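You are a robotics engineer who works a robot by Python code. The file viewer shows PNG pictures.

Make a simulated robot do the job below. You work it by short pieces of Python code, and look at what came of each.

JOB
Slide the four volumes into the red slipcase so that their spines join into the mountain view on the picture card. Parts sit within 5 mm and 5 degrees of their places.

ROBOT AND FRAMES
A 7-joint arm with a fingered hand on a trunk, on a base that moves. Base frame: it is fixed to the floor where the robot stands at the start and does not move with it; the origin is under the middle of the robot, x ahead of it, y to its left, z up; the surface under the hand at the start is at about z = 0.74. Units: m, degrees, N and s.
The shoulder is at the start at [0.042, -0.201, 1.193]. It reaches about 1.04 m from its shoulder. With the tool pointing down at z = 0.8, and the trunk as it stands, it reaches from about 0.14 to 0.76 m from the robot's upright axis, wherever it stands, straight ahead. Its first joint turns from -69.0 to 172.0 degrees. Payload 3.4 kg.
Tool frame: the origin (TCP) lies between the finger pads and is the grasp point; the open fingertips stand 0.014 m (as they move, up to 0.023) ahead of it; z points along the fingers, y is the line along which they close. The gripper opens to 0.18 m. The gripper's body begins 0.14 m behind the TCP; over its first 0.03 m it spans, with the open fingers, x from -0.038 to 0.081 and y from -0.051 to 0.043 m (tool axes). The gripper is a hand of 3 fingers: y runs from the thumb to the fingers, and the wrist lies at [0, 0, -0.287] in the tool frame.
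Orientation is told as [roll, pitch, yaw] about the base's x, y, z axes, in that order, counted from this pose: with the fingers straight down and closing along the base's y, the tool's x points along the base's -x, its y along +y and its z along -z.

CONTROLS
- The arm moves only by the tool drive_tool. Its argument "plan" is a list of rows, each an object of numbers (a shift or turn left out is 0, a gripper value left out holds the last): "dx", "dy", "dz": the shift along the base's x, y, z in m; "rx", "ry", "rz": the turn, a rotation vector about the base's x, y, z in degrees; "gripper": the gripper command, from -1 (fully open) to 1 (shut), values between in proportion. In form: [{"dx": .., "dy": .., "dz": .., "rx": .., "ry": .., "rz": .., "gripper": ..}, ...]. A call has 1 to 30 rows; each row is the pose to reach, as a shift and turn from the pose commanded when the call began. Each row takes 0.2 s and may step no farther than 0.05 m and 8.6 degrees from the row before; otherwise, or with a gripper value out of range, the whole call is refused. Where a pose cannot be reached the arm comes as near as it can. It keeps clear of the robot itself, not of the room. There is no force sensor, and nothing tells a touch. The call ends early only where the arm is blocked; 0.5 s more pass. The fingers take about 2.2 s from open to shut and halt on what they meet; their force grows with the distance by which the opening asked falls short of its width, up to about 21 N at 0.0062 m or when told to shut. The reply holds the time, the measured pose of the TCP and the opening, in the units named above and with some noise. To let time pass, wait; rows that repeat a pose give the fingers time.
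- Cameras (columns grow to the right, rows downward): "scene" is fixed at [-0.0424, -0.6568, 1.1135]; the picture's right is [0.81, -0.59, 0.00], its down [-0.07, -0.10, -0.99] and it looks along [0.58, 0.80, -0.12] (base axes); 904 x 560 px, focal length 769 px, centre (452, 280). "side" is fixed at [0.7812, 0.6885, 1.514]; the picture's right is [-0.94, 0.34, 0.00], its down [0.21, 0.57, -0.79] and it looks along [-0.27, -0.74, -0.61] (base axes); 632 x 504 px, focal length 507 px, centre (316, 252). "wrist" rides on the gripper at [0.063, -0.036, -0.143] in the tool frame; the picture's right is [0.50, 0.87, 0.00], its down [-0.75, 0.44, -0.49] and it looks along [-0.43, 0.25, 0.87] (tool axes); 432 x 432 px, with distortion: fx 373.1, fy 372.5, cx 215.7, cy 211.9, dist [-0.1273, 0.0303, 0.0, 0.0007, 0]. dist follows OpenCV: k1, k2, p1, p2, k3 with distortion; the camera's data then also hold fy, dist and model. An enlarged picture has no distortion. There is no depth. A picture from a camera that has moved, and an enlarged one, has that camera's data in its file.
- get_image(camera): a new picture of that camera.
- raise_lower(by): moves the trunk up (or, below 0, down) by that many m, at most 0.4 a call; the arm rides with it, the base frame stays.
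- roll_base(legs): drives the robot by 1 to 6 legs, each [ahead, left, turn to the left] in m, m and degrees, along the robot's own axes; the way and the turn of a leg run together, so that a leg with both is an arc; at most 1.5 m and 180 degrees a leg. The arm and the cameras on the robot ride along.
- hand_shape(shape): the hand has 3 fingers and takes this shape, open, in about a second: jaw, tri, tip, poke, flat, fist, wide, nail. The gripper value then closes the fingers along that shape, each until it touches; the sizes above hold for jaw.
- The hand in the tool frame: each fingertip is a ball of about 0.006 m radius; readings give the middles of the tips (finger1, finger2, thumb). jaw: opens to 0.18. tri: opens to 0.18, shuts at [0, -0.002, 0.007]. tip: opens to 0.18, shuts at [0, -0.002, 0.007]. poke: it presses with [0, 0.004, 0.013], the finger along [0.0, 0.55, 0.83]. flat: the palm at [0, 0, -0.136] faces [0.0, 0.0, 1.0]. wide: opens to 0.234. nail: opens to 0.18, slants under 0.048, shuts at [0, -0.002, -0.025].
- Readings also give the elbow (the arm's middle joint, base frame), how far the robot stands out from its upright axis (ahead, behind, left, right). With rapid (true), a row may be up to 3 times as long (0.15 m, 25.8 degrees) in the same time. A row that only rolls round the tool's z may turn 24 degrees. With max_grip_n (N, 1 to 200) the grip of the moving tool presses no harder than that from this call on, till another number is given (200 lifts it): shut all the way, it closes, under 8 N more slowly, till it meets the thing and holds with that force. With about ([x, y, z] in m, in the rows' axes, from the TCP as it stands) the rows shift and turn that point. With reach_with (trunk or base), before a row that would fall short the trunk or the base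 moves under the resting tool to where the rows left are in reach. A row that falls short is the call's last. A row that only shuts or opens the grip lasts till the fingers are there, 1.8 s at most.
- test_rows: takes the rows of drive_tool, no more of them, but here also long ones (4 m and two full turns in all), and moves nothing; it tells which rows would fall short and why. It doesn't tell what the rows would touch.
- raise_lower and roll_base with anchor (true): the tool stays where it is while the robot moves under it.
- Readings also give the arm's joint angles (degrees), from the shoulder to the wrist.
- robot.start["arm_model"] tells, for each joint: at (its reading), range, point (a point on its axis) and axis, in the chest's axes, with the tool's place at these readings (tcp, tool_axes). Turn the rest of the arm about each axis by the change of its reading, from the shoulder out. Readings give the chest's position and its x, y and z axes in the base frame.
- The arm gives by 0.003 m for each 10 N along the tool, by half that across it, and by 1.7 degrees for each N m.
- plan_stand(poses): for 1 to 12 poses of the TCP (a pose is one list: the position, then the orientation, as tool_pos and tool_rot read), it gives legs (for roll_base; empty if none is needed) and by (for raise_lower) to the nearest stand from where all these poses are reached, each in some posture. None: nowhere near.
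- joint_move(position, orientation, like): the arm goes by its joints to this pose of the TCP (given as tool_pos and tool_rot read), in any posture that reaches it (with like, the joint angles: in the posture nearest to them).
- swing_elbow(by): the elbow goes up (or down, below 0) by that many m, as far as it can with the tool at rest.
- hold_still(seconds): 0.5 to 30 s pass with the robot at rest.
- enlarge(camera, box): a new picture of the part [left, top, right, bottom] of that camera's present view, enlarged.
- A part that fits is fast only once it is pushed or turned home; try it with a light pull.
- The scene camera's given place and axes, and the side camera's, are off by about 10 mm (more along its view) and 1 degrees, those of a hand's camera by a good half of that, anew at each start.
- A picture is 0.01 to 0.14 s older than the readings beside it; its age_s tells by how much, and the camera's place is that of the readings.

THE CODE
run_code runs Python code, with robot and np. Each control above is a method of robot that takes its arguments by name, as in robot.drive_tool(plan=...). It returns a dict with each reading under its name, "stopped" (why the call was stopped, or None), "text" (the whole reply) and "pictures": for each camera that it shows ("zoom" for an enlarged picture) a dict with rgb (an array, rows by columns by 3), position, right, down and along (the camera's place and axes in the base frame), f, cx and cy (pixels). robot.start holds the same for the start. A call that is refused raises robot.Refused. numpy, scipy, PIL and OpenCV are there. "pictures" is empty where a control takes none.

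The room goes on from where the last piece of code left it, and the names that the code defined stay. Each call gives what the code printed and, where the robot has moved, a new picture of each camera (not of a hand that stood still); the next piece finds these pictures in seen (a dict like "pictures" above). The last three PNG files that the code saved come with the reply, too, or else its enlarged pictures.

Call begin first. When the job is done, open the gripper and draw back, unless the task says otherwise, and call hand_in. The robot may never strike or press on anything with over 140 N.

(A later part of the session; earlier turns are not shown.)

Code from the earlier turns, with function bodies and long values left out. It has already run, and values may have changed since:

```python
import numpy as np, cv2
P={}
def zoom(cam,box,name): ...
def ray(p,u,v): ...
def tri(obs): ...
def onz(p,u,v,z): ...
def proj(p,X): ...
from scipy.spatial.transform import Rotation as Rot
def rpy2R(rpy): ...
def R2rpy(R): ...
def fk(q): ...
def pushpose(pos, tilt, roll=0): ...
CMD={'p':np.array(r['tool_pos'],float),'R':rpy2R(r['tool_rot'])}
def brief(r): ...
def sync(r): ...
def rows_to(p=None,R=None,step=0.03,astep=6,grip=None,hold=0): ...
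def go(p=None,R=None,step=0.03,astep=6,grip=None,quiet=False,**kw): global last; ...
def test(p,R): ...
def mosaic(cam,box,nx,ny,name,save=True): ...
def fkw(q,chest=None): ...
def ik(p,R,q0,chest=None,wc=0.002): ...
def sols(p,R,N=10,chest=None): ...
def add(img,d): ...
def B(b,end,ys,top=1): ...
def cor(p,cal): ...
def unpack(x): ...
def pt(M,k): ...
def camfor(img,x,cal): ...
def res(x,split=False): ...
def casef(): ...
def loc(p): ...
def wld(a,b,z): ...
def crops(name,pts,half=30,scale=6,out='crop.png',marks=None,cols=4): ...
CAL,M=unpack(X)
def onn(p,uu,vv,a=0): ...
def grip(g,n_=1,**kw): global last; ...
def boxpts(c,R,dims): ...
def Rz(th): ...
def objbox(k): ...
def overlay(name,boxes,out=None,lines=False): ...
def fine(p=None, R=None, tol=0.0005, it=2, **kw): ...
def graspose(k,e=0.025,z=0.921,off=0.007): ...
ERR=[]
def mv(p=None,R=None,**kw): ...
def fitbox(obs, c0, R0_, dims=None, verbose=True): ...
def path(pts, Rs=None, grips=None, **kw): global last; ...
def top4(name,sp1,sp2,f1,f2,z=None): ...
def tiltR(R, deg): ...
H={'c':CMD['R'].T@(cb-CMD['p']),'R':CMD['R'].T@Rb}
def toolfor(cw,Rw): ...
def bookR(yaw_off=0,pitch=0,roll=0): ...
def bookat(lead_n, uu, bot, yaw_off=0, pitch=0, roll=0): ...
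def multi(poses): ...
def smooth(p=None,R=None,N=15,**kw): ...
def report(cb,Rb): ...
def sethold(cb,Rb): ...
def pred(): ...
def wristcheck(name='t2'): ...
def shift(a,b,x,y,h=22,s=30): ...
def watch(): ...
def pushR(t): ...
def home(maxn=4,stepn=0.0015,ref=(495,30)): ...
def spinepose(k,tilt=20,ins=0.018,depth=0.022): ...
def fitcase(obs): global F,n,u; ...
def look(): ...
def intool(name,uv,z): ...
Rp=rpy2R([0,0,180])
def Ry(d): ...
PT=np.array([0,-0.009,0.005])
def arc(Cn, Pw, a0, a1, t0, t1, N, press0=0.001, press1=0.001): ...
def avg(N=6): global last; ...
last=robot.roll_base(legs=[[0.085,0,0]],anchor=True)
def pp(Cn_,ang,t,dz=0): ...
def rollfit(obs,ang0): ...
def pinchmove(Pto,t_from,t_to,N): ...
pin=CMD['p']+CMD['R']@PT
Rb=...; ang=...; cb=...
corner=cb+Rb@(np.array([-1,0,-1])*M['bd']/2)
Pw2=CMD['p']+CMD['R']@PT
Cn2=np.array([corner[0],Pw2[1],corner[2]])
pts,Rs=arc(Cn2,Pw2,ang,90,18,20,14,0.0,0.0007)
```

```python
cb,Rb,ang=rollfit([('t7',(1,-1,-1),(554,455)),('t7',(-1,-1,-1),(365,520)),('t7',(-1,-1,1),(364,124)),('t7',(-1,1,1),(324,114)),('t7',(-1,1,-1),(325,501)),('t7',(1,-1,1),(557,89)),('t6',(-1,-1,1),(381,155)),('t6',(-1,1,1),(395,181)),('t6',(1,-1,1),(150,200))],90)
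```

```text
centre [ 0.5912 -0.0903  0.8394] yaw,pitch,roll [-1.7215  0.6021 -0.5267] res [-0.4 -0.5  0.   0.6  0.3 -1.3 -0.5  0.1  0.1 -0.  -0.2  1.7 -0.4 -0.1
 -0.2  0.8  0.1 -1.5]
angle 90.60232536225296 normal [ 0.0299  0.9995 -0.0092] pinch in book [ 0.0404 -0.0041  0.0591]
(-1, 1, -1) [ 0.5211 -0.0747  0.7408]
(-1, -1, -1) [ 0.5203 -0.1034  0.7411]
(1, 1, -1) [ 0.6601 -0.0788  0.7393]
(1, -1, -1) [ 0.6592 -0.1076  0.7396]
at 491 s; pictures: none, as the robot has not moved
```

```python
for g in (0.6,0.55,0.48,0.4,0.25,0.15): grip(g,3)
smooth(CMD['p']+np.array([0.005,0,0.075]),Ry(15)@Rp,N=14)
mosaic('scene',[500,300,740,560],1,1,'t7')
mosaic('side',[200,180,360,330],1,1,'t6')
mosaic('wrist',[0,0,432,432],2,2,'t2')
```

```text
g 0.6 w 0.0377 [[0.0075, 0.009, 0.0055], [-0.0109, 0.0098, 0.0049], [-0.0004, -0.0308, 0.0069]] None
g 0.55 w 0.0375 [[0.0089, 0.0107, 0.0045], [-0.0108, 0.0112, 0.0054], [-0.0004, -0.03, 0.0068]] None
g 0.48 w 0.0391 [[0.0114, 0.0121, 0.0056], [-0.0142, 0.0113, 0.0051], [0.0, -0.0278, 0.0075]] None
g 0.4 w 0.0555 [[0.0298, 0.0172, 0.0066], [-0.0296, 0.0164, 0.0071], [-0.0004, -0.033, 0.0066]] None
g 0.25 w 0.068 [[0.0354, 0.0197, 0.0069], [-0.033, 0.0196, 0.0063], [-0.0005, -0.0398, 0.0068]] None
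g 0.15 w 0.0757 [[0.0394, 0.0217, 0.007], [-0.0383, 0.0222, 0.0068], [0.0, -0.045, 0.0068]] None
t 505.4 pos [0.6397, -0.1009, 0.976] rot [0.6, -15.2, 179.8] w 0.0757 q [103.7, 60.9, -98.5, 51.3, -89.9, 108.1, -100.3] stop None
t7 (560, 904, 3) 1656.9 90.2 -43.1 [1657] posstd [0. 0. 0.]
t6 (504, 632, 3) 1702.1 437.0 241.9 [1702] posstd [0. 0. 0.]
t2 (866, 866, 3) 684.5 433.2 424.0 [684, 686, 681, 682] posstd [0. 0. 0.]
at 505 s; pictures: scene, wrist, side, t7.png, t6.png, t2.png
```

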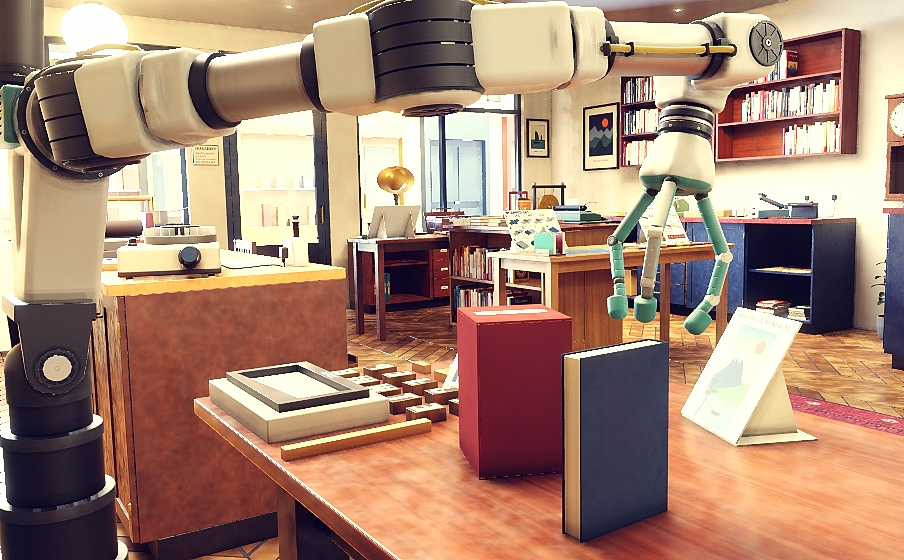

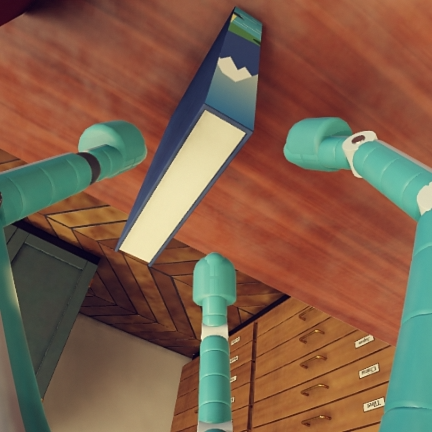

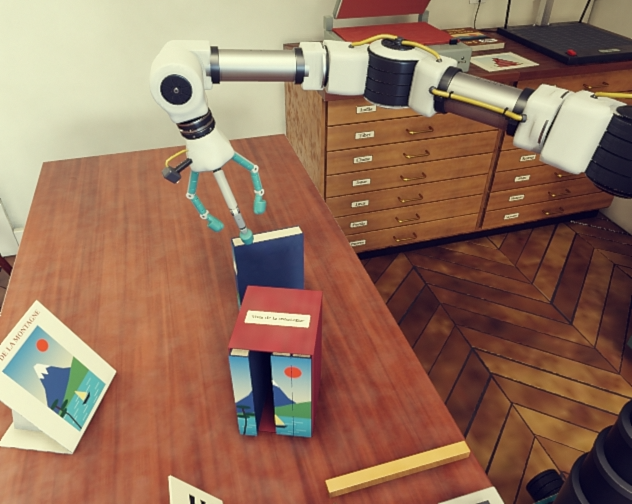

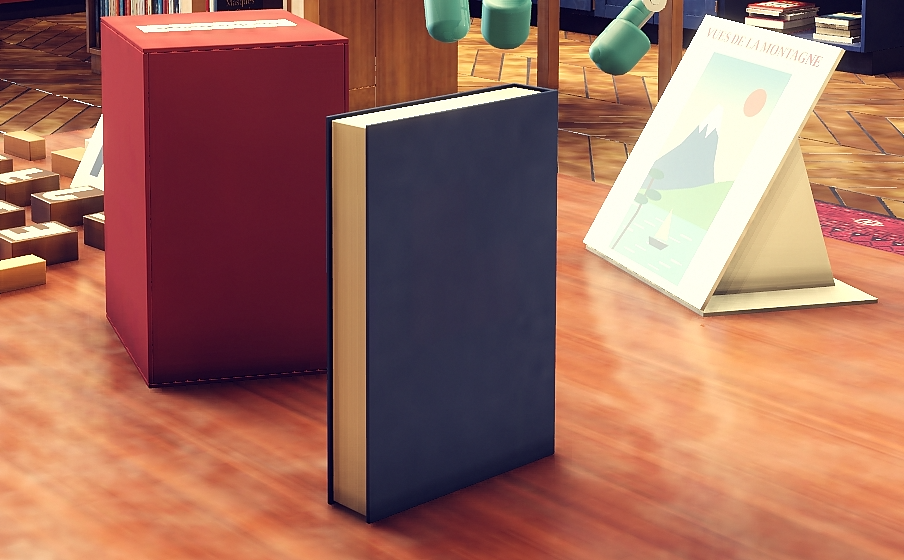

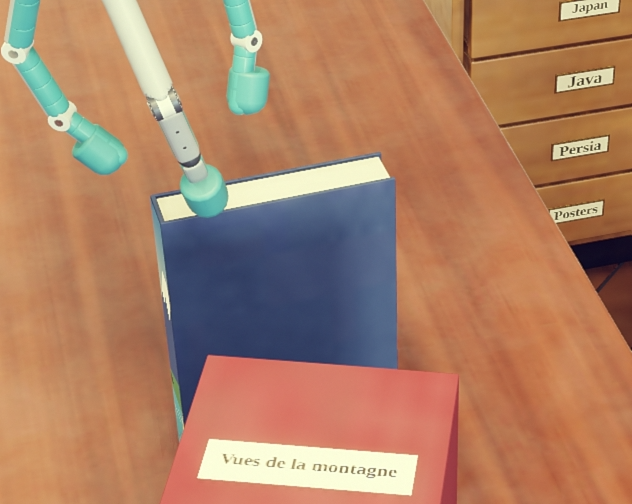

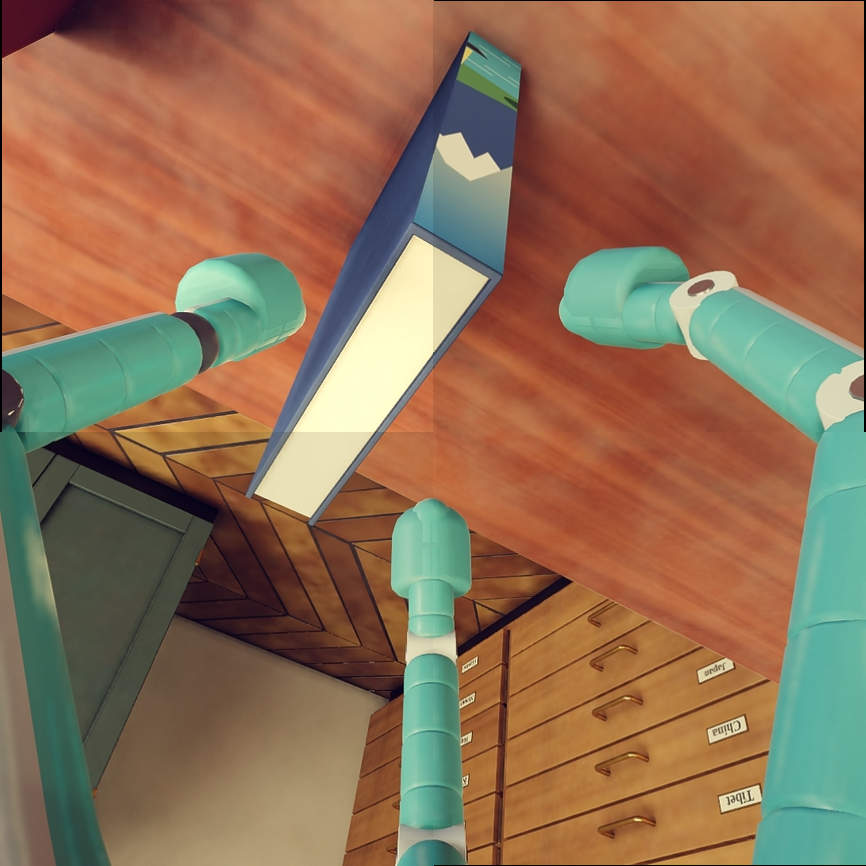

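```python
cb,Rb=fitbox([('t7',(1,-1,-1),(554,455)),('t7',(-1,-1,-1),(368,523)),('t7',(-1,-1,1),(367,126)),('t7',(-1,1,1),(327,116)),('t7',(-1,1,-1),(328,503)),('t7',(1,-1,1),(557,90)),('t6',(-1,-1,1),(381,153)),('t6',(-1,1,1),(395,179)),('t6',(1,-1,1),(150,197)),('t6',(1,1,1),(160,223))],np.array([0.59,-0.09,0.84]),np.eye(3))
for uv in [(413,222),(503,274),(246,495),(314,526)]: print(onz(cor(P['t2'],CAL),*uv,0.9389))
M[2]=np.array([cb[0],cb[1],np.arctan2(Rb[1,0],Rb[0,0])]); print(M[2])
print('old hold',H['c'],Rot.from_matrix(H['R']).as_euler('ZYX',degrees=True))
for tl in (15,20):
    ps,Rs_=spinepose(2,tilt=tl,ins=0.0205 if tl==15 else 0.018,depth=0.023)
    print(tl,ps,R2rpy(Rs_)); print(multi([(ps+[0,0,0.07],Rs_),(ps,Rs_),(ps+[0,0,0.12],Rs_),(ps+[0,0,0.245],Rs_),toolfor(*bookat(0.045,0.0,0.975,pitch=-9)),toolfor(*bookat(0.05,0.012,0.78,pitch=-9)),toolfor(*bookat(0.02,0.015,0.778,pitch=2)),toolfor(*bookat(0.005,0.015,0.7452,pitch=0)),toolfor(*bookat(-0.09,0.015,0.7452,pitch=0))]))
```

```text
centre [ 0.5909 -0.0918  0.8393] yaw,pitch,roll [-1.0779  0.2344 -0.1095] res [ 0.4 -1.1  0.1 -0.1  0.6 -0.7 -0.9  0.3 -0.4 -0.1  1.1  0.9 -0.6 -0.1
  0.   0.2  0.8 -0.5  0.9  1.8]
[ 0.6618 -0.0786  0.9389]
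[ 0.6616 -0.1072  0.9389]
[ 0.5234 -0.076   0.9389]
[ 0.5222 -0.106   0.9389]
[ 0.5909 -0.0918 -0.0188]
old hold [0.0001 0.01   0.0948] [ -89.4385   34.5845 -179.8533]
15 [ 0.6399 -0.0927  0.9159] [15.      0.     88.9221]
every row is in reach
fingertips at the last pose, as now bent (base frame): [[0.727, 0.202, 0.923], [0.657, 0.235, 0.923], [0.715, 0.267, 0.885]]
20 [ 0.6424 -0.0928  0.9159] [20.      0.     88.9221]
would fall short: row 4, 5 (row 4: joint 3, 6 at its end (1 is at the shoulder); short by 0.028 m and 0.0 degrees; another posture of the arm reaches the last pose; with reach_with the robot looks for a place from which the rows are in reach)
fingertips at the last pose, as now bent (base frame): [[0.727, 0.202, 0.923], [0.657, 0.235, 0.923], [0.715, 0.267, 0.885]]
at 505 s; pictures: scene, wrist, side
```

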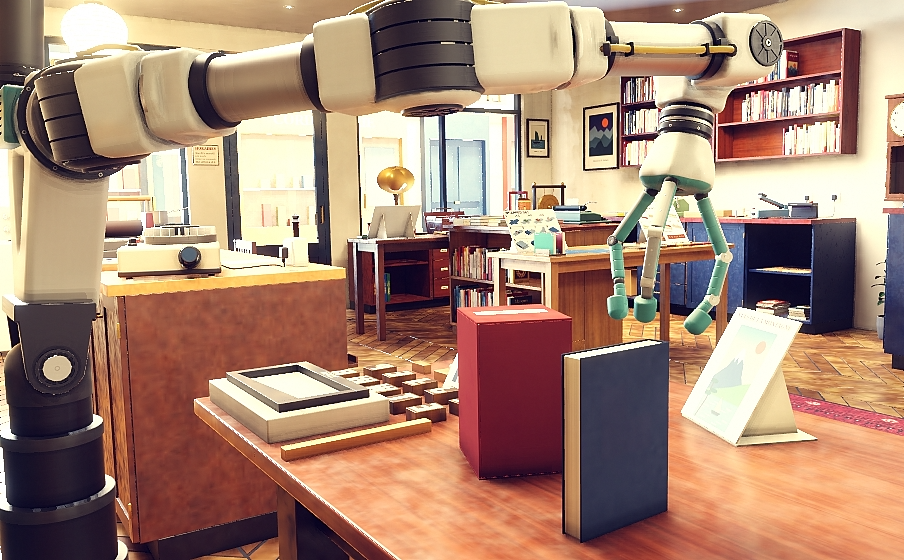

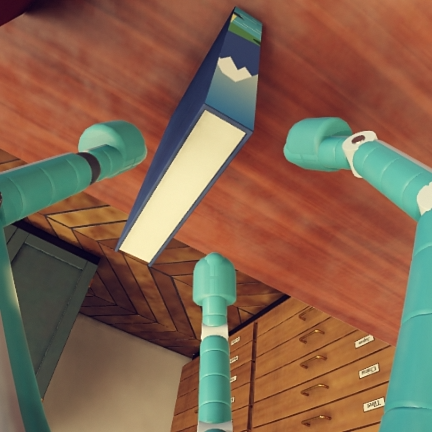

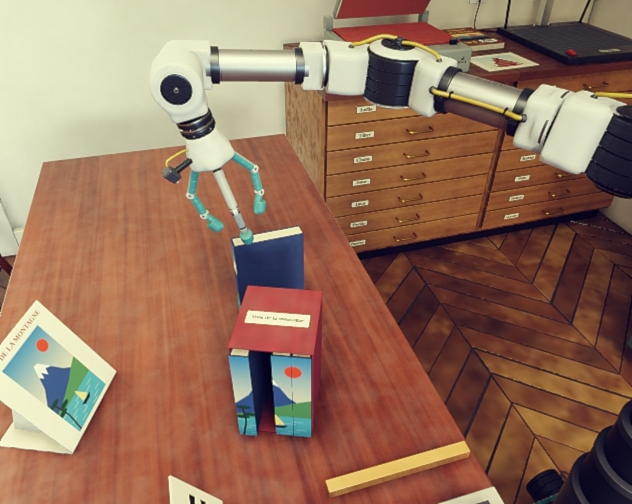

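```python
print(np.array(ERR[-5:]))
CMD['p']=CMD['p']+np.array([0.0003,0.0027,-0.0005])
M[2][0]=0.5914
ps,Rs_=spinepose(2,tilt=15,ins=0.0205,depth=0.023)
smooth(CMD['p']+np.array([0,0,0.02]),CMD['R'],N=5)
smooth(ps+np.array([0,0,0.08]),Rs_,N=24)
grip(0.25,2)
smooth(ps+np.array([0,0,0.045]),Rs_,N=7)
mosaic('wrist',[0,0,432,432],2,2,'t2')
print(np.array(ERR[-3:]))
```

```text
[[-0.001   0.0019 -0.0013 -0.2005 -0.1995 -0.3003]
 [ 0.0008  0.0027 -0.0011 -0.3625  0.0009 -0.469 ]
 [ 0.001   0.0026 -0.0009 -0.3625  0.0013 -0.569 ]
 [ 0.002   0.0025 -0.0006 -0.3625  0.0013 -0.569 ]
 [ 0.0008  0.0031 -0.0018 -0.5789  0.201  -0.0437]]
t 506.7 pos [0.6396, -0.1007, 0.9967] rot [0.5, -15.2, 179.8] w 0.0757 q [105.5, 60.4, -98.1, 50.6, -90.5, 110.2, -100.6] stop None
t 512.0 pos [0.6412, -0.0917, 0.9947] rot [15.1, 0.3, 88.7] w 0.0757 q [103.9, 60.2, -96.6, 51.1, -90.4, 110.2, -8.5] stop None
g 0.25 w 0.0673 [[0.0342, 0.0207, 0.0076], [-0.0352, 0.0202, 0.0071], [-0.0004, -0.04, 0.0068]] None
t 514.4 pos [0.641, -0.0936, 0.9605] rot [15.3, 0.1, 88.8] w 0.0673 q [100.3, 60.5, -96.5, 51.5, -89.8, 106.8, -8.3] stop None
t2 (866, 866, 3) 684.5 433.2 424.0 [684, 686, 681, 682] posstd [0. 0. 0.]
[[ 0.0004  0.0006 -0.0006 -0.4824  0.2008 -0.0697]
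 [ 0.0008  0.001  -0.0012 -0.2979  0.1062 -0.2224]
 [ 0.0006 -0.0009 -0.0004 -0.094   0.3019 -0.1224]]
at 514 s; pictures: scene, wrist, side, t2.png
```

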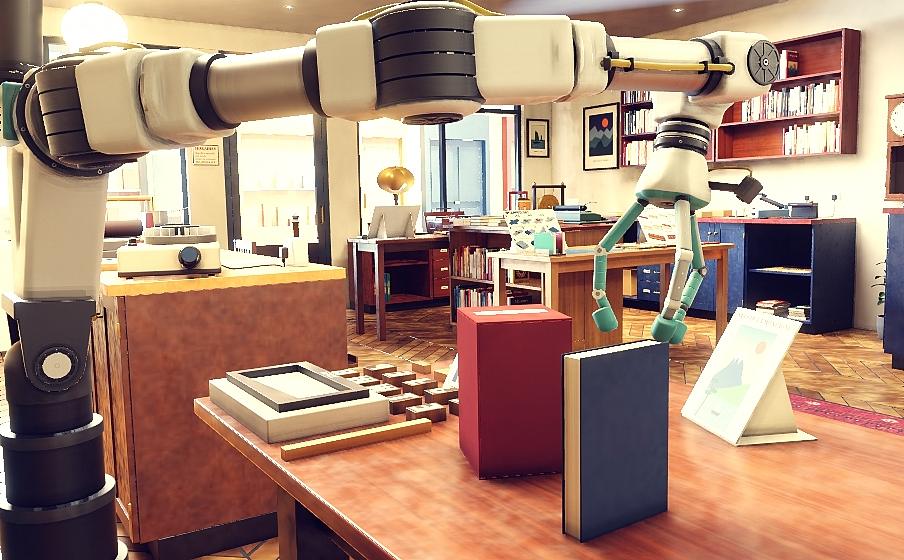

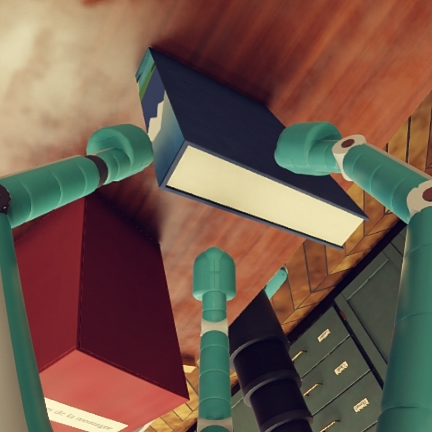

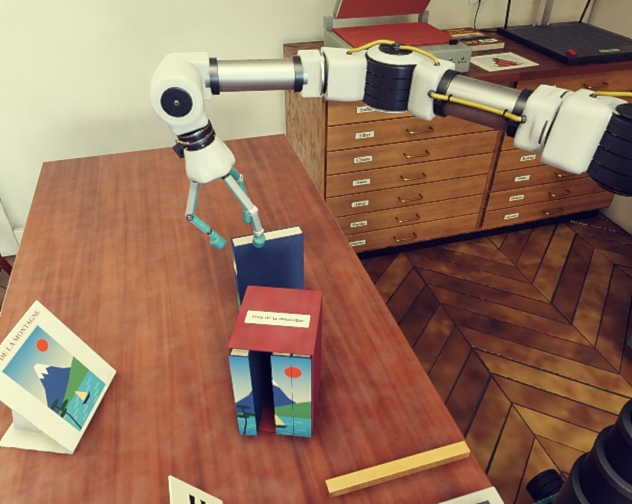

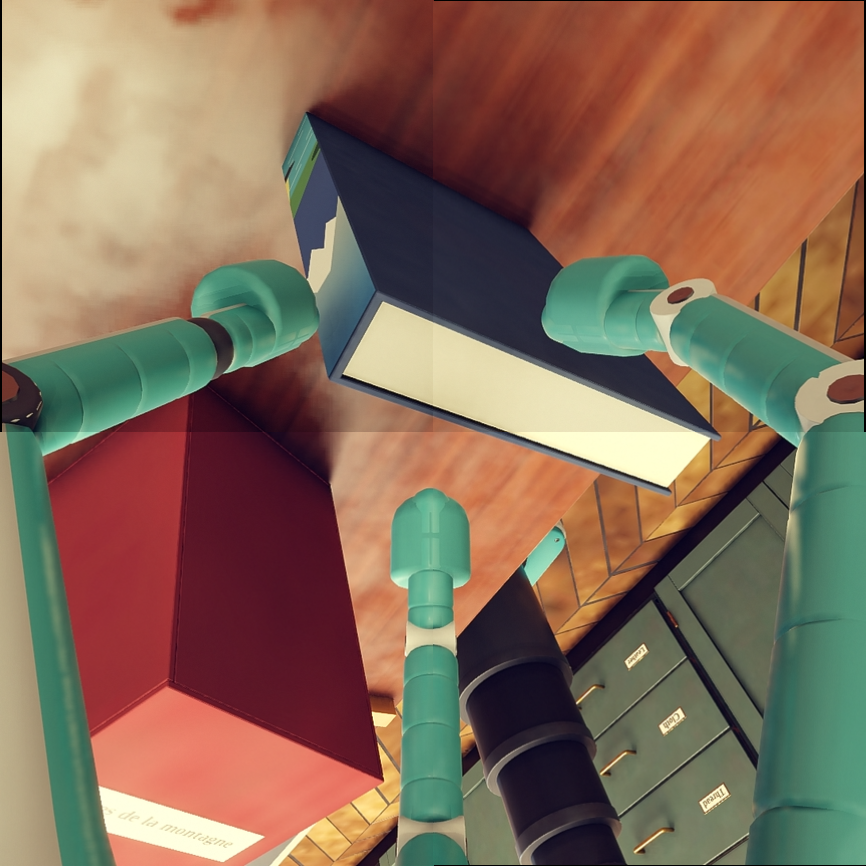

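```python
T=np.array([intool('t2',uv,0.9389) for uv in [(377,290),(330,379),(721,439),(672,495)]]); print(T)
print([onz(cor(P['t2'],CAL),*uv,0.9389) for uv in [(377,290),(330,379),(721,439),(672,495)]])
exp=[Rs_.T@(x_-CMD['p']) for x_ in boxpts(np.r_[M[2][:2],0.7404+0.09925],Rz(M[2][2]),M['bd'])[[2,0,6,4]]]; print(np.array(exp))
```

```text
[[ 0.0154 -0.0234  0.016 ]
 [-0.0138 -0.0228  0.0161]
 [ 0.0152  0.1117  0.053 ]
 [-0.0125  0.1124  0.0531]]
[array([ 0.659 , -0.1094,  0.9389]), array([ 0.6591, -0.0802,  0.9389]), array([ 0.519 , -0.1063,  0.9389]), array([ 0.5189, -0.0786,  0.9389])]
[[ 0.0144 -0.0255  0.0159]
 [-0.0144 -0.0255  0.0159]
 [ 0.0144  0.1088  0.0519]
 [-0.0144  0.1088  0.0519]]
at 514 s; pictures: none, as the robot has not moved
```

```python
ps=ps+np.array([-0.0012,-0.0008,0])
smooth(ps,Rs_,N=10)
for g in (0.4,0.5,0.58,0.64,0.72): grip(g,3,max_grip_n=200)
grip(1,3)
mosaic('scene',[500,300,740,560],1,1,'t8')
smooth(ps+np.array([0,0,0.025]),Rs_,N=14)
last=robot.hold_still(seconds=1.0); print(last['fingertips'])
mosaic('scene',[500,300,740,560],1,1,'t7')
mosaic('wrist',[0,0,432,432],2,2,'t2')
```

```text
t 516.6 pos [0.6407, -0.0935, 0.9169] rot [15.3, 0.1, 88.8] w 0.0673 q [95.9, 60.9, -96.5, 51.9, -89.1, 102.4, -8.0] stop None
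g 0.4 w 0.0535 [[0.029, 0.0171, 0.0067], [-0.0293, 0.0173, 0.0068], [-0.0004, -0.0331, 0.0079]] None
g 0.5 w 0.0435 [[0.0252, 0.0141, 0.0068], [-0.0252, 0.0141, 0.0076], [-0.0003, -0.0301, 0.0078]] None
g 0.58 w 0.0375 [[0.0211, 0.0109, 0.0061], [-0.0202, 0.0116, 0.0066], [-0.0003, -0.0252, 0.0068]] None
g 0.64 w 0.0372 [[0.018, 0.0087, 0.0061], [-0.0196, 0.0087, 0.0067], [-0.0006, -0.0216, 0.0047]] None
g 0.72 w 0.037 [[0.0179, 0.0109, 0.0047], [-0.019, 0.0096, 0.0068], [-0.0007, -0.0193, 0.0047]] None
g 1 w 0.0369 [[0.0179, 0.0109, 0.0047], [-0.019, 0.0096, 0.0068], [-0.0007, -0.0193, 0.0047]] None
t8 (560, 904, 3) 1656.9 90.2 -43.1 [1657] posstd [0. 0. 0.]
t 527.2 pos [0.6399, -0.0941, 0.9409] rot [15.2, 0.2, 88.8] w 0.0361 q [98.2, 61.3, -95.9, 52.7, -89.8, 104.9, -7.7] stop None
[[0.0176, 0.0116, 0.0053], [-0.0187, 0.0122, 0.0065], [-0.0007, -0.0193, 0.0047]]
t7 (560, 904, 3) 1656.9 90.2 -43.1 [1657] posstd [0. 0. 0.]
t2 (866, 866, 3) 684.5 433.2 424.0 [684, 686, 681, 682] posstd [0. 0. 0.]
at 528 s; pictures: scene, wrist, side, t8.png, t7.png, t2.png
```

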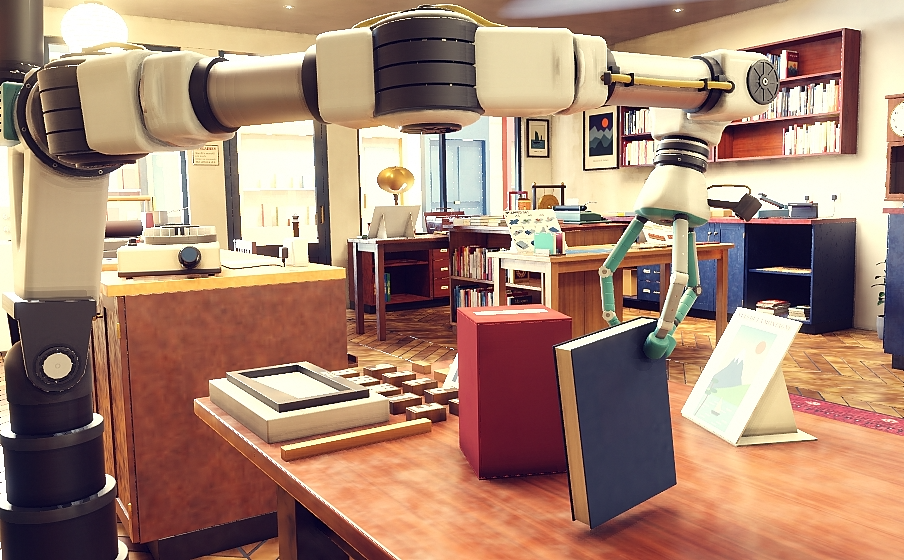

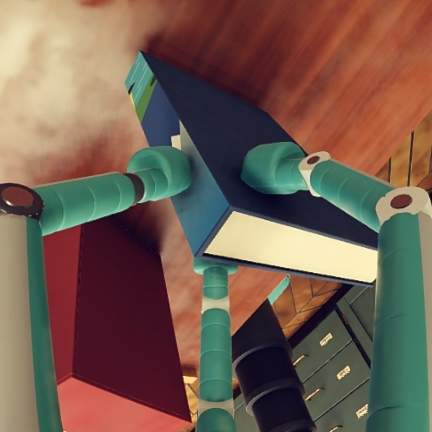

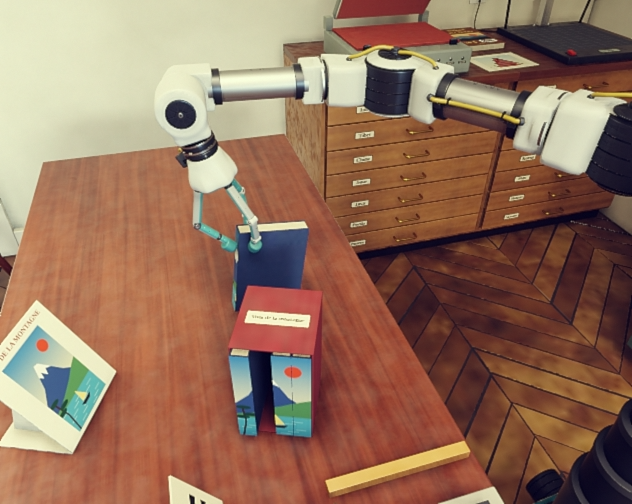

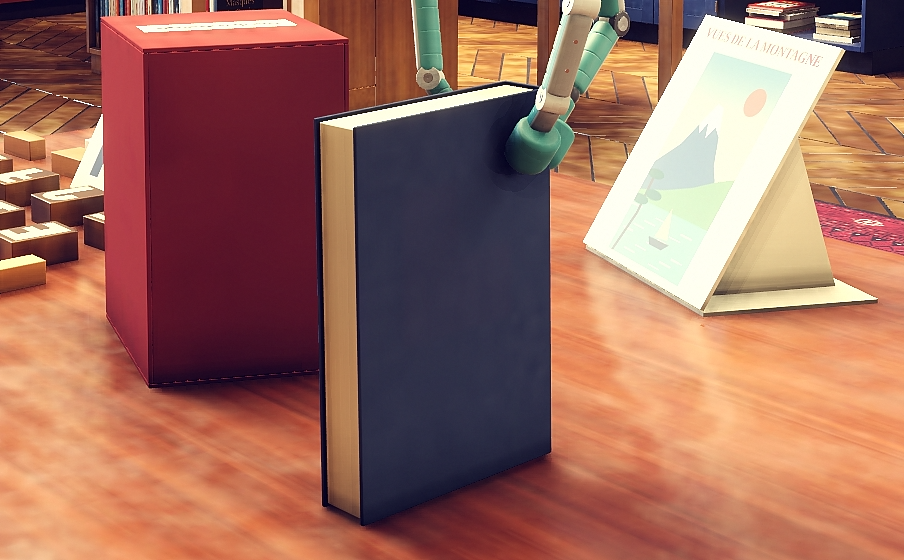

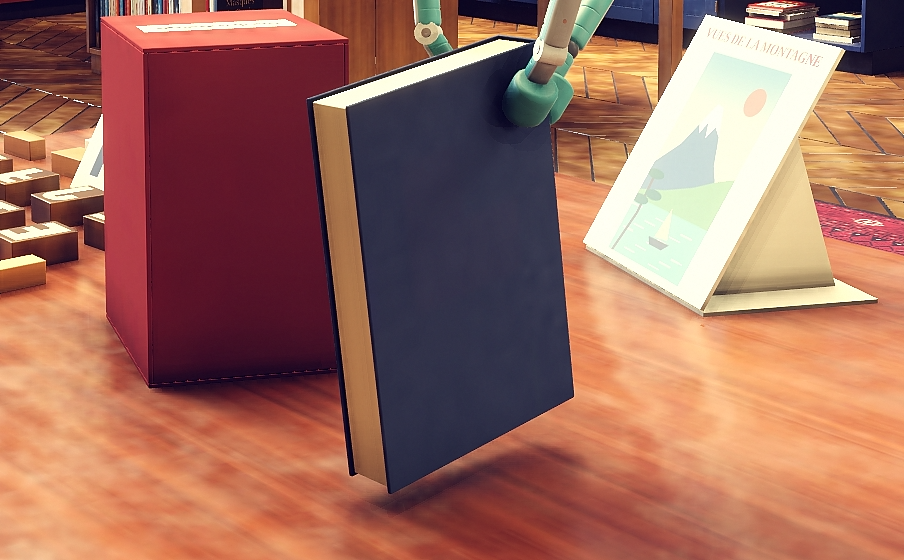

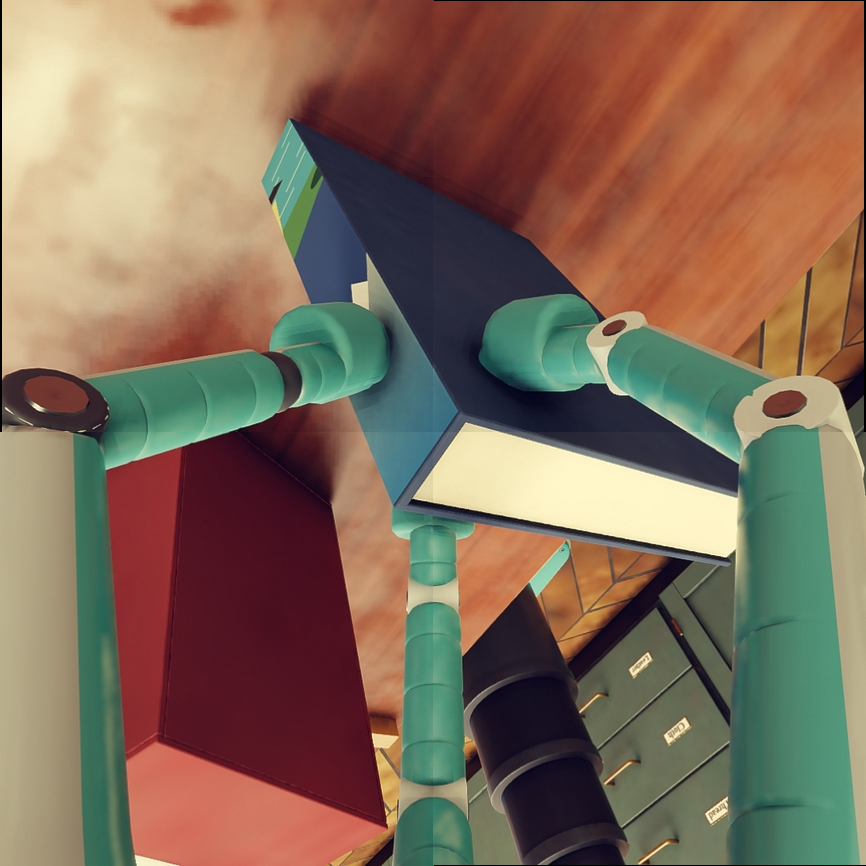

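```python
cb,Rb=fitbox([('t7',(1,-1,-1),(574,397)),('t7',(-1,-1,-1),(389,494)),('t7',(-1,-1,1),(346,108)),('t7',(-1,1,1),(307,98)),('t7',(-1,1,-1),(350,475)),('t7',(1,1,1),(499,37)),('t2',(1,-1,1),(460,411)),('t2',(1,1,1),(394,508)),('t2',(-1,1,1),(730,565)),('t2',(1,-1,-1),(290,119)),('t2',(1,1,-1),(261,181)),('t2',(-1,-1,-1),(531,239))],np.array([0.595,-0.09,0.86]),np.eye(3))
sethold(cb,Rb)
pl=CMD['p']+np.array([0,0,0.225])
poses=[(CMD['p']+np.array([0,0,0.11]),CMD['R']),(pl,CMD['R']),toolfor(*bookat(0.045,0.0,0.975,pitch=-9)),toolfor(*bookat(0.05,0.012,0.78,pitch=-9)),toolfor(*bookat(0.02,0.015,0.778,pitch=2)),toolfor(*bookat(0.005,0.015,0.7452,pitch=0)),toolfor(*bookat(-0.09,0.015,0.7452,pitch=0))]
for a_,b_ in poses: print(a_,R2rpy(b_))
print(multi(poses))
```

```text
centre [ 0.5907 -0.0926  0.8597] yaw,pitch,roll [-1.2314 -7.2319 -0.8991] res [-0.9 -1.3  1.2 -0.8  1.2 -1.6 -0.9  0.6 -0.4 -0.2 -1.  -2.9 -0.7  0.4
  1.  -2.9 -1.4 -2.   0.6 -0.2  2.4 -0.1 -1.   0.3]
hold [0.     0.0258 0.091 ] [-89.8355  22.2319 179.1438]
[ 0.6392 -0.0935  1.0509] [15.      0.     88.9221]
[ 0.6392 -0.0935  1.1659] [15.      0.     88.9221]
[0.7324 0.3334 1.1666] [ 13.2285  -0.8833 154.4287]
[0.7453 0.3327 0.9716] [ 13.2285  -0.8833 154.4287]
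[0.7501 0.3356 0.9472] [ 24.2298  -0.9232 154.2548]
[0.741  0.3168 0.9189] [ 22.2295  -0.9184 154.2869]
[0.6995 0.2313 0.9189] [ 22.2295  -0.9184 154.2869]
every row is in reach
fingertips at the last pose, as now bent (base frame): [[0.71, 0.213, 0.917], [0.677, 0.228, 0.918], [0.707, 0.246, 0.907]]
at 528 s; pictures: scene, wrist, side
```

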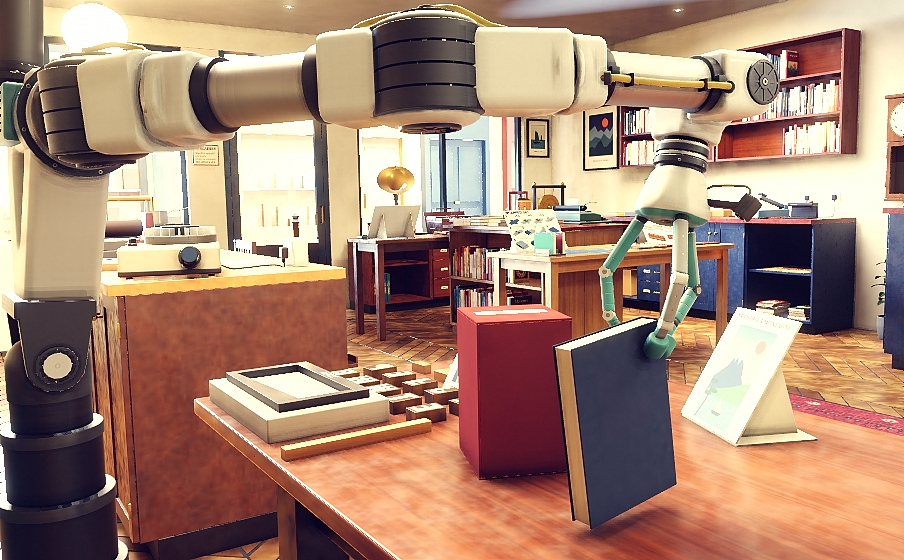

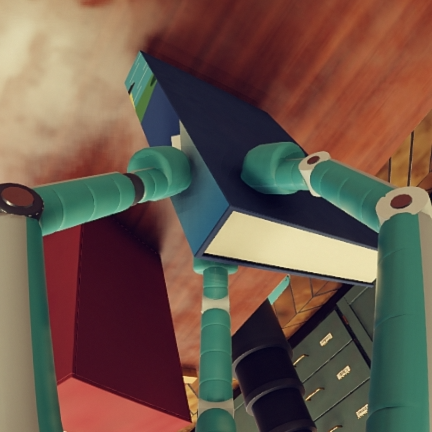

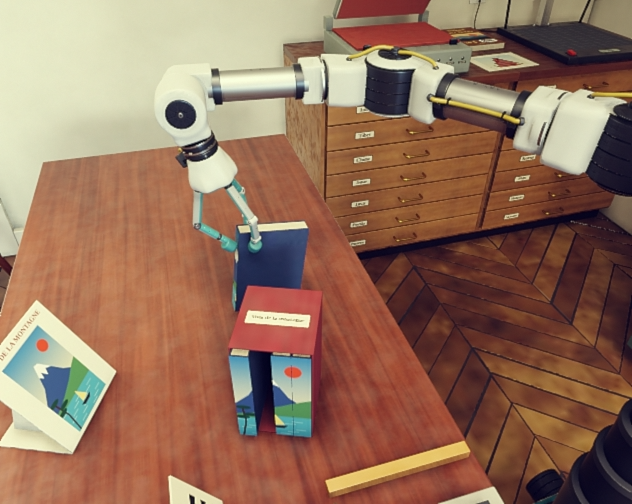

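```python
smooth(pl,CMD['R'],N=26)
print(last['fingertips'])
mosaic('scene',[500,120,760,380],1,1,'t7')
overlay('t7',[boxpts(*pred(),M['bd'])])
```

```text
t 534.5 pos [0.6398, -0.094, 1.1655] rot [15.4, 0.2, 88.8] w 0.0361 q [132.5, 47.3, -136.5, 37.1, -68.2, 115.8, -18.6] stop None
[[0.0179, 0.0122, 0.0055], [-0.0187, 0.0122, 0.0065], [-0.0007, -0.0193, 0.0047]]
t7 (560, 904, 3) 1656.9 68.6 344.6 [1657] posstd [0. 0. 0.]
at 535 s; pictures: scene, wrist, side, t7.png
```

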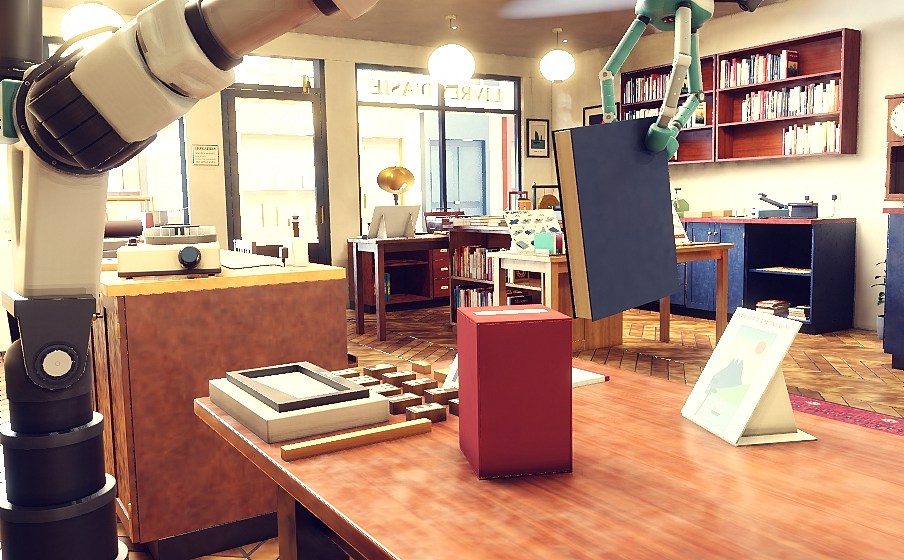

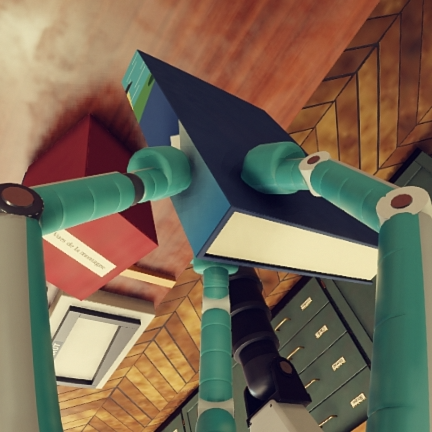

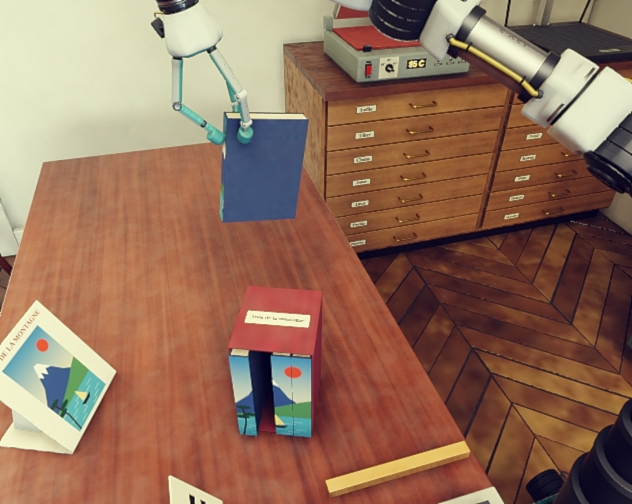

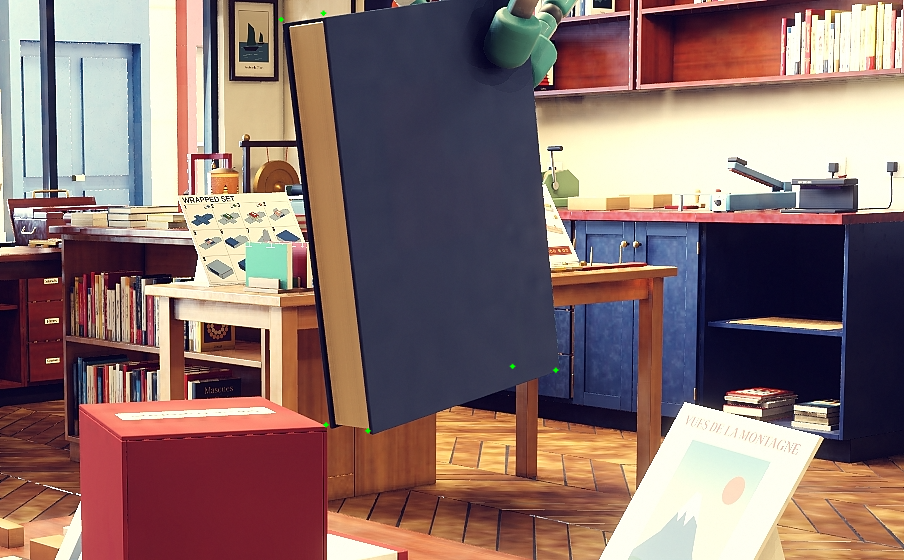

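```python
pc,Rc=toolfor(*bookat(0.05,0.008,0.978,pitch=-8))
print(multi([((CMD['p']*(1-a)+pc*a),Rot.from_rotvec(Rot.from_matrix(Rc@CMD['R'].T).as_rotvec()*a).as_matrix()@CMD['R']) for a in (0.2,0.4,0.6,0.8,1)]))
smooth(pc,Rc,N=30)
print(last['fingertips'])
mosaic('wrist',[0,0,432,432],2,2,'t2')
overlay('t2',[boxpts(*pred(),M['bd'])])
```

```text
every row is in reach
fingertips at the last pose, as now bent (base frame): [[0.755, 0.319, 1.164], [0.721, 0.334, 1.165], [0.751, 0.353, 1.158]]
t 541.6 pos [0.7429, 0.3375, 1.1679] rot [14.5, -0.6, 154.1] w 0.0361 q [123.6, 11.5, -119.8, 44.9, -62.1, 108.3, -38.5] stop None
[[0.0179, 0.0122, 0.0055], [-0.0187, 0.0122, 0.0065], [-0.0007, -0.0193, 0.0047]]
t2 (866, 866, 3) 684.5 433.2 424.0 [684, 686, 681, 682] posstd [0. 0. 0.]
at 542 s; pictures: scene, wrist, side, t2.png
```

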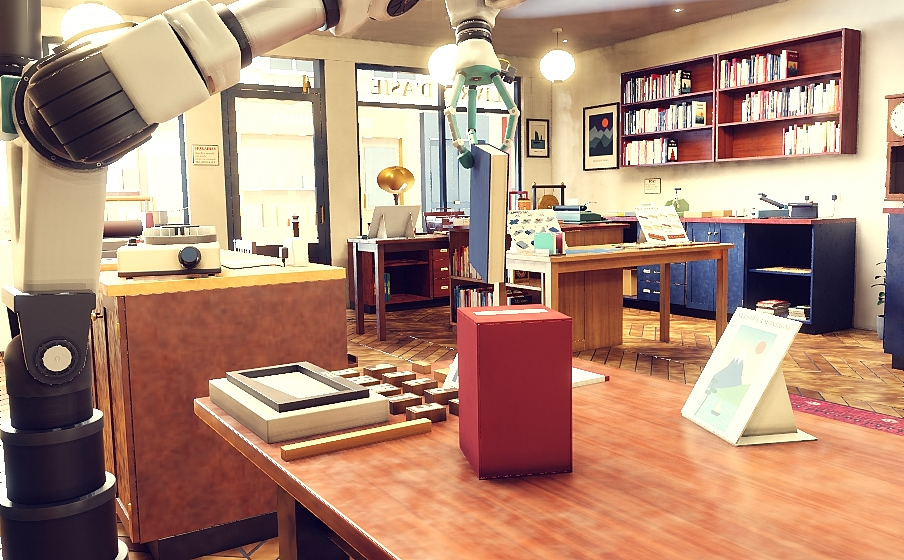

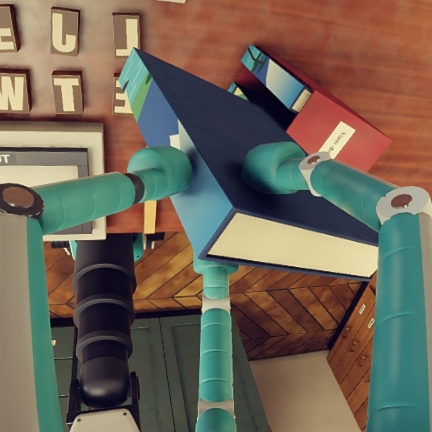

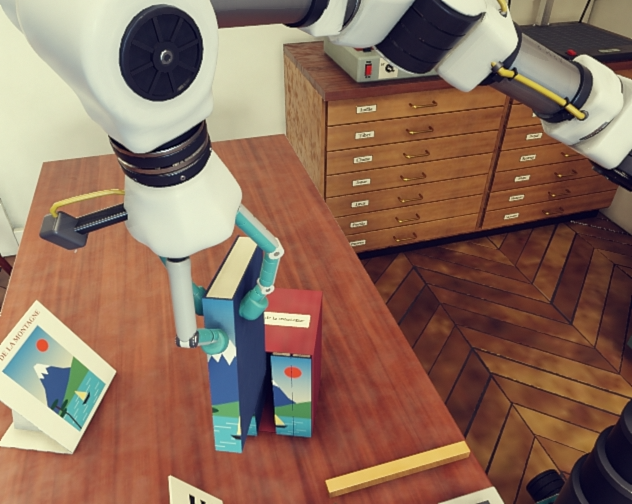

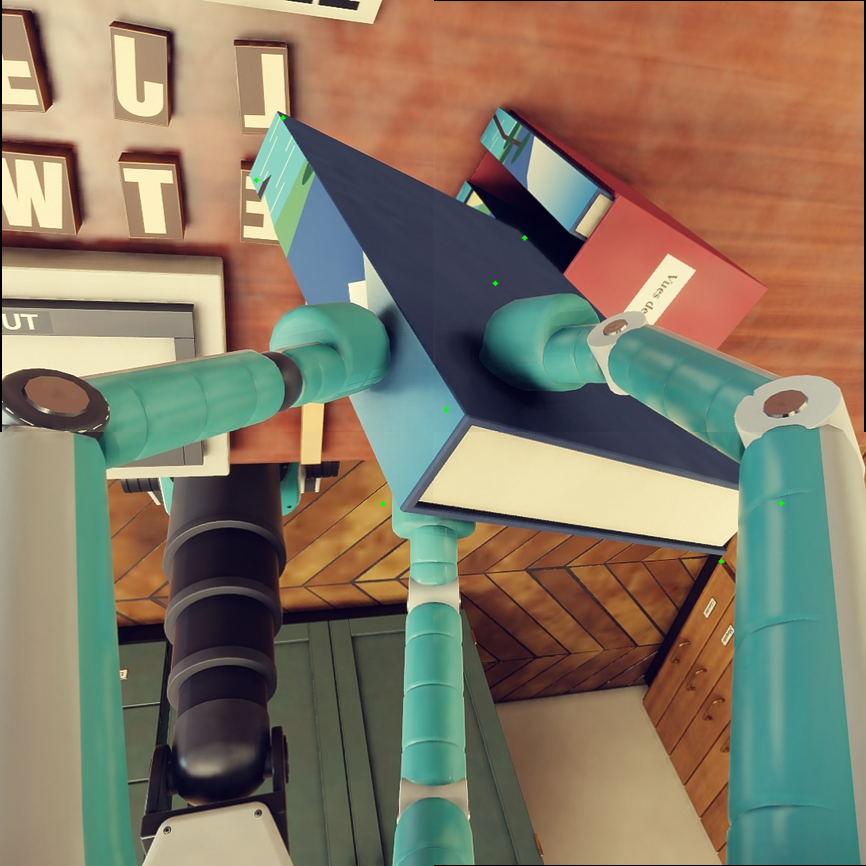

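```python
mosaic('side',[180,225,300,465],1,2,'t5')
mosaic('scene',[420,130,560,300],1,1,'t7')
```

```text
t5 (1008, 632, 3) 2127.6 635.2 113.4 [2128, 2128] posstd [0. 0. 0.]
t7 (560, 904, 3) 2534.1 326.8 494.1 [2534] posstd [0. 0. 0.]
at 542 s; pictures: t5.png, t7.png
```

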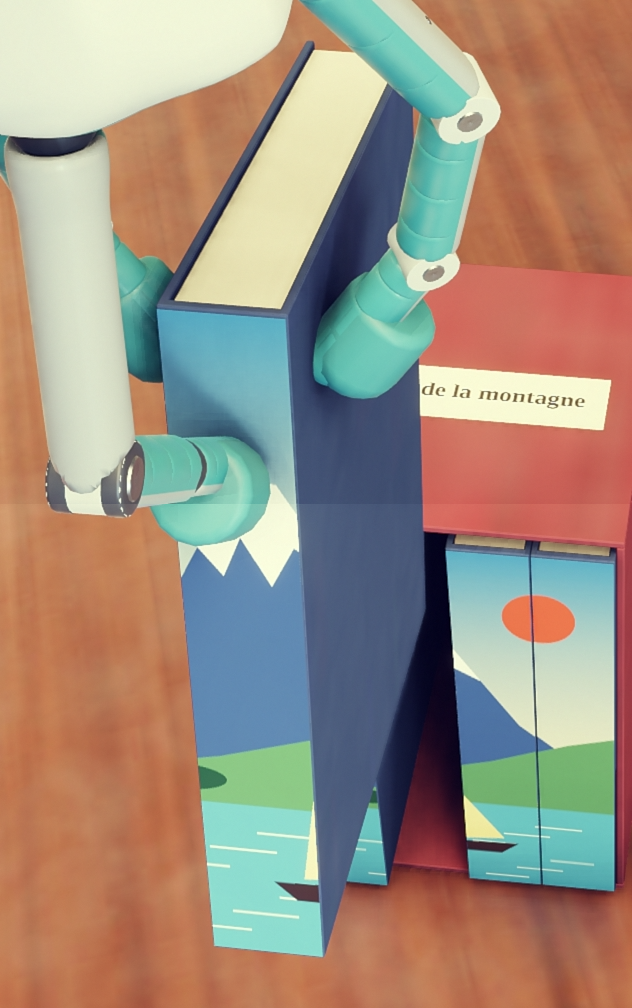

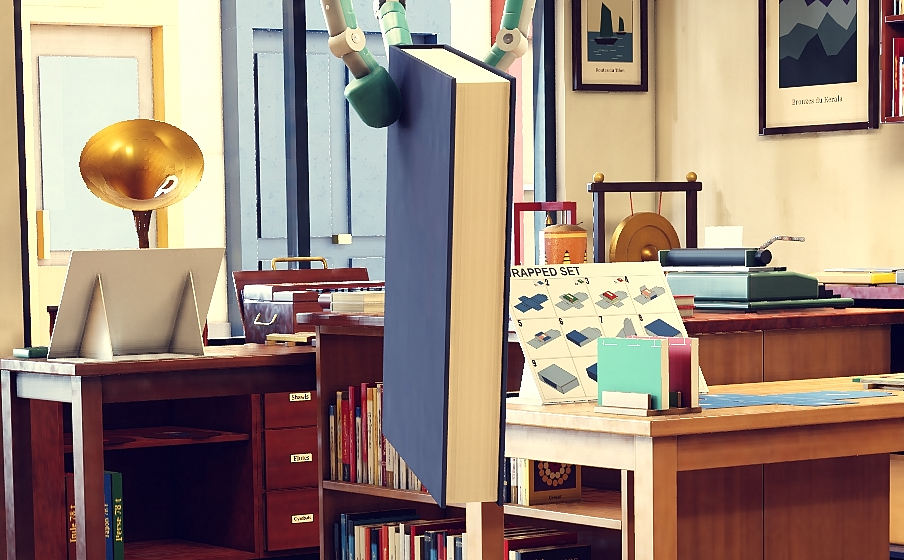

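```python
cb,Rb=fitbox([('t5',(1,-1,1),(158,306)),('t5',(1,1,1),(289,317)),('t5',(1,-1,-1),(215,945)),('t5',(1,1,-1),(324,957)),('t5',(-1,-1,1),(308,41)),('t7',(-1,1,1),(451,79)),('t7',(-1,-1,1),(516,78)),('t7',(-1,1,-1),(440,508)),('t7',(-1,-1,-1),(503,506)),('t7',(1,1,1),(388,45)),('t7',(1,1,-1),(383,433)),('t2',(1,-1,1),(469,416)),('t2',(1,1,1),(402,511)),('t2',(1,-1,-1),(279,111)),('t2',(1,1,-1),(251,172))],*pred())
sethold(cb,Rb); report(cb,Rb)
for a_ in [bookat(0.06,0.012,0.78,pitch=-9),bookat(0.03,0.013,0.778,pitch=2)]: report(*a_)
```

```text
centre [0.7234 0.2958 1.0841] yaw,pitch,roll [ 64.0222 -10.3838  -0.1645] res [ 3.2 -2.6 -0.4 -3.5  1.9 -2.5 -0.  -3.4  2.4  0.4  1.6  0.2 -0.3  0.4
  2.9  0.3  0.  -0.3  1.6 -0.2  0.5 -0.6 -7.2 -4.8 -4.6 -6.5 -5.2 -2.2
 -4.   0.3]
hold [0.0014 0.0241 0.0925] [-89.7531  24.6171 178.9941]
rel yaw,pitch,roll [ -0.1124 -10.3838  -0.1645]
   spine R top [ 0.1569 -0.0052  1.1943]
   spine R bot [ 0.1927 -0.0046  0.999 ]
   spine L top [0.1568 0.0236 1.1943]
   spine L bot [0.1926 0.0242 0.9991]
   fore R top [ 0.0201 -0.0055  1.1692]
   fore R bot [ 0.0559 -0.0048  0.9739]
   fore L top [0.0201 0.0233 1.1693]
   fore L bot [0.0559 0.024  0.974 ]
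rel yaw,pitch,roll [-0. -9.  0.]
   spine R top [ 0.1663 -0.0024  0.9978]
   spine R bot [ 0.1973 -0.0024  0.8017]
   spine L top [0.1663 0.0264 0.9978]
   spine L bot [0.1973 0.0264 0.8017]
   fore R top [ 0.0289 -0.0024  0.9761]
   fore R bot [ 0.06   -0.0024  0.78  ]
   fore L top [0.0289 0.0264 0.9761]
   fore L bot [0.06   0.0264 0.78  ]
rel yaw,pitch,roll [0. 2. 0.]
   spine R top [ 0.1759 -0.0014  0.9716]
   spine R bot [ 0.1689 -0.0014  0.7731]
   spine L top [0.1759 0.0274 0.9716]
   spine L bot [0.1689 0.0274 0.7731]
   fore R top [ 0.0369 -0.0014  0.9764]
   fore R bot [ 0.03   -0.0014  0.778 ]
   fore L top [0.0369 0.0274 0.9764]
   fore L bot [0.03   0.0274 0.778 ]
at 542 s; pictures: none, as the robot has not moved
```

```python
smooth(*toolfor(*bookat(0.062,0.012,0.965,pitch=-9.5)),N=6)
smooth(*toolfor(*bookat(0.062,0.012,0.78,pitch=-9.5)),N=24)
smooth(*toolfor(*bookat(0.032,0.013,0.778,pitch=2)),N=18)
print(last['fingertips'])
look()
```

```text
t 543.2 pos [0.7507, 0.3435, 1.1568] rot [15.7, -0.8, 154.5] w 0.0361 q [122.1, 9.4, -120.3, 42.2, -62.7, 108.6, -39.6] stop None
t 548.2 pos [0.7505, 0.3449, 0.971] rot [15.3, -0.8, 154.5] w 0.0361 q [110.2, 13.7, -122.0, 54.8, -67.3, 92.0, -30.7] stop None
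t 552.2 pos [0.7524, 0.3507, 0.9463] rot [27.0, -0.8, 154.1] w 0.0361 q [104.6, 2.3, -126.5, 39.0, -69.0, 100.5, -35.1] stop None
[[0.0176, 0.0118, 0.0058], [-0.0187, 0.0122, 0.0065], [-0.0007, -0.0193, 0.0047]]
t2 (866, 866, 3) 684.5 433.2 424.0 [684, 686, 681, 682] posstd [0. 0. 0.]
t5 (821, 632, 3) 2208.0 549.2 -277.6 [2208, 2208] posstd [0. 0. 0.]
t4 (560, 904, 3) 3590.0 181.3 140.0 [3590] posstd [0. 0. 0.]
at 552 s; pictures: scene, wrist, side, t2.png, t5.png, t4.png
```

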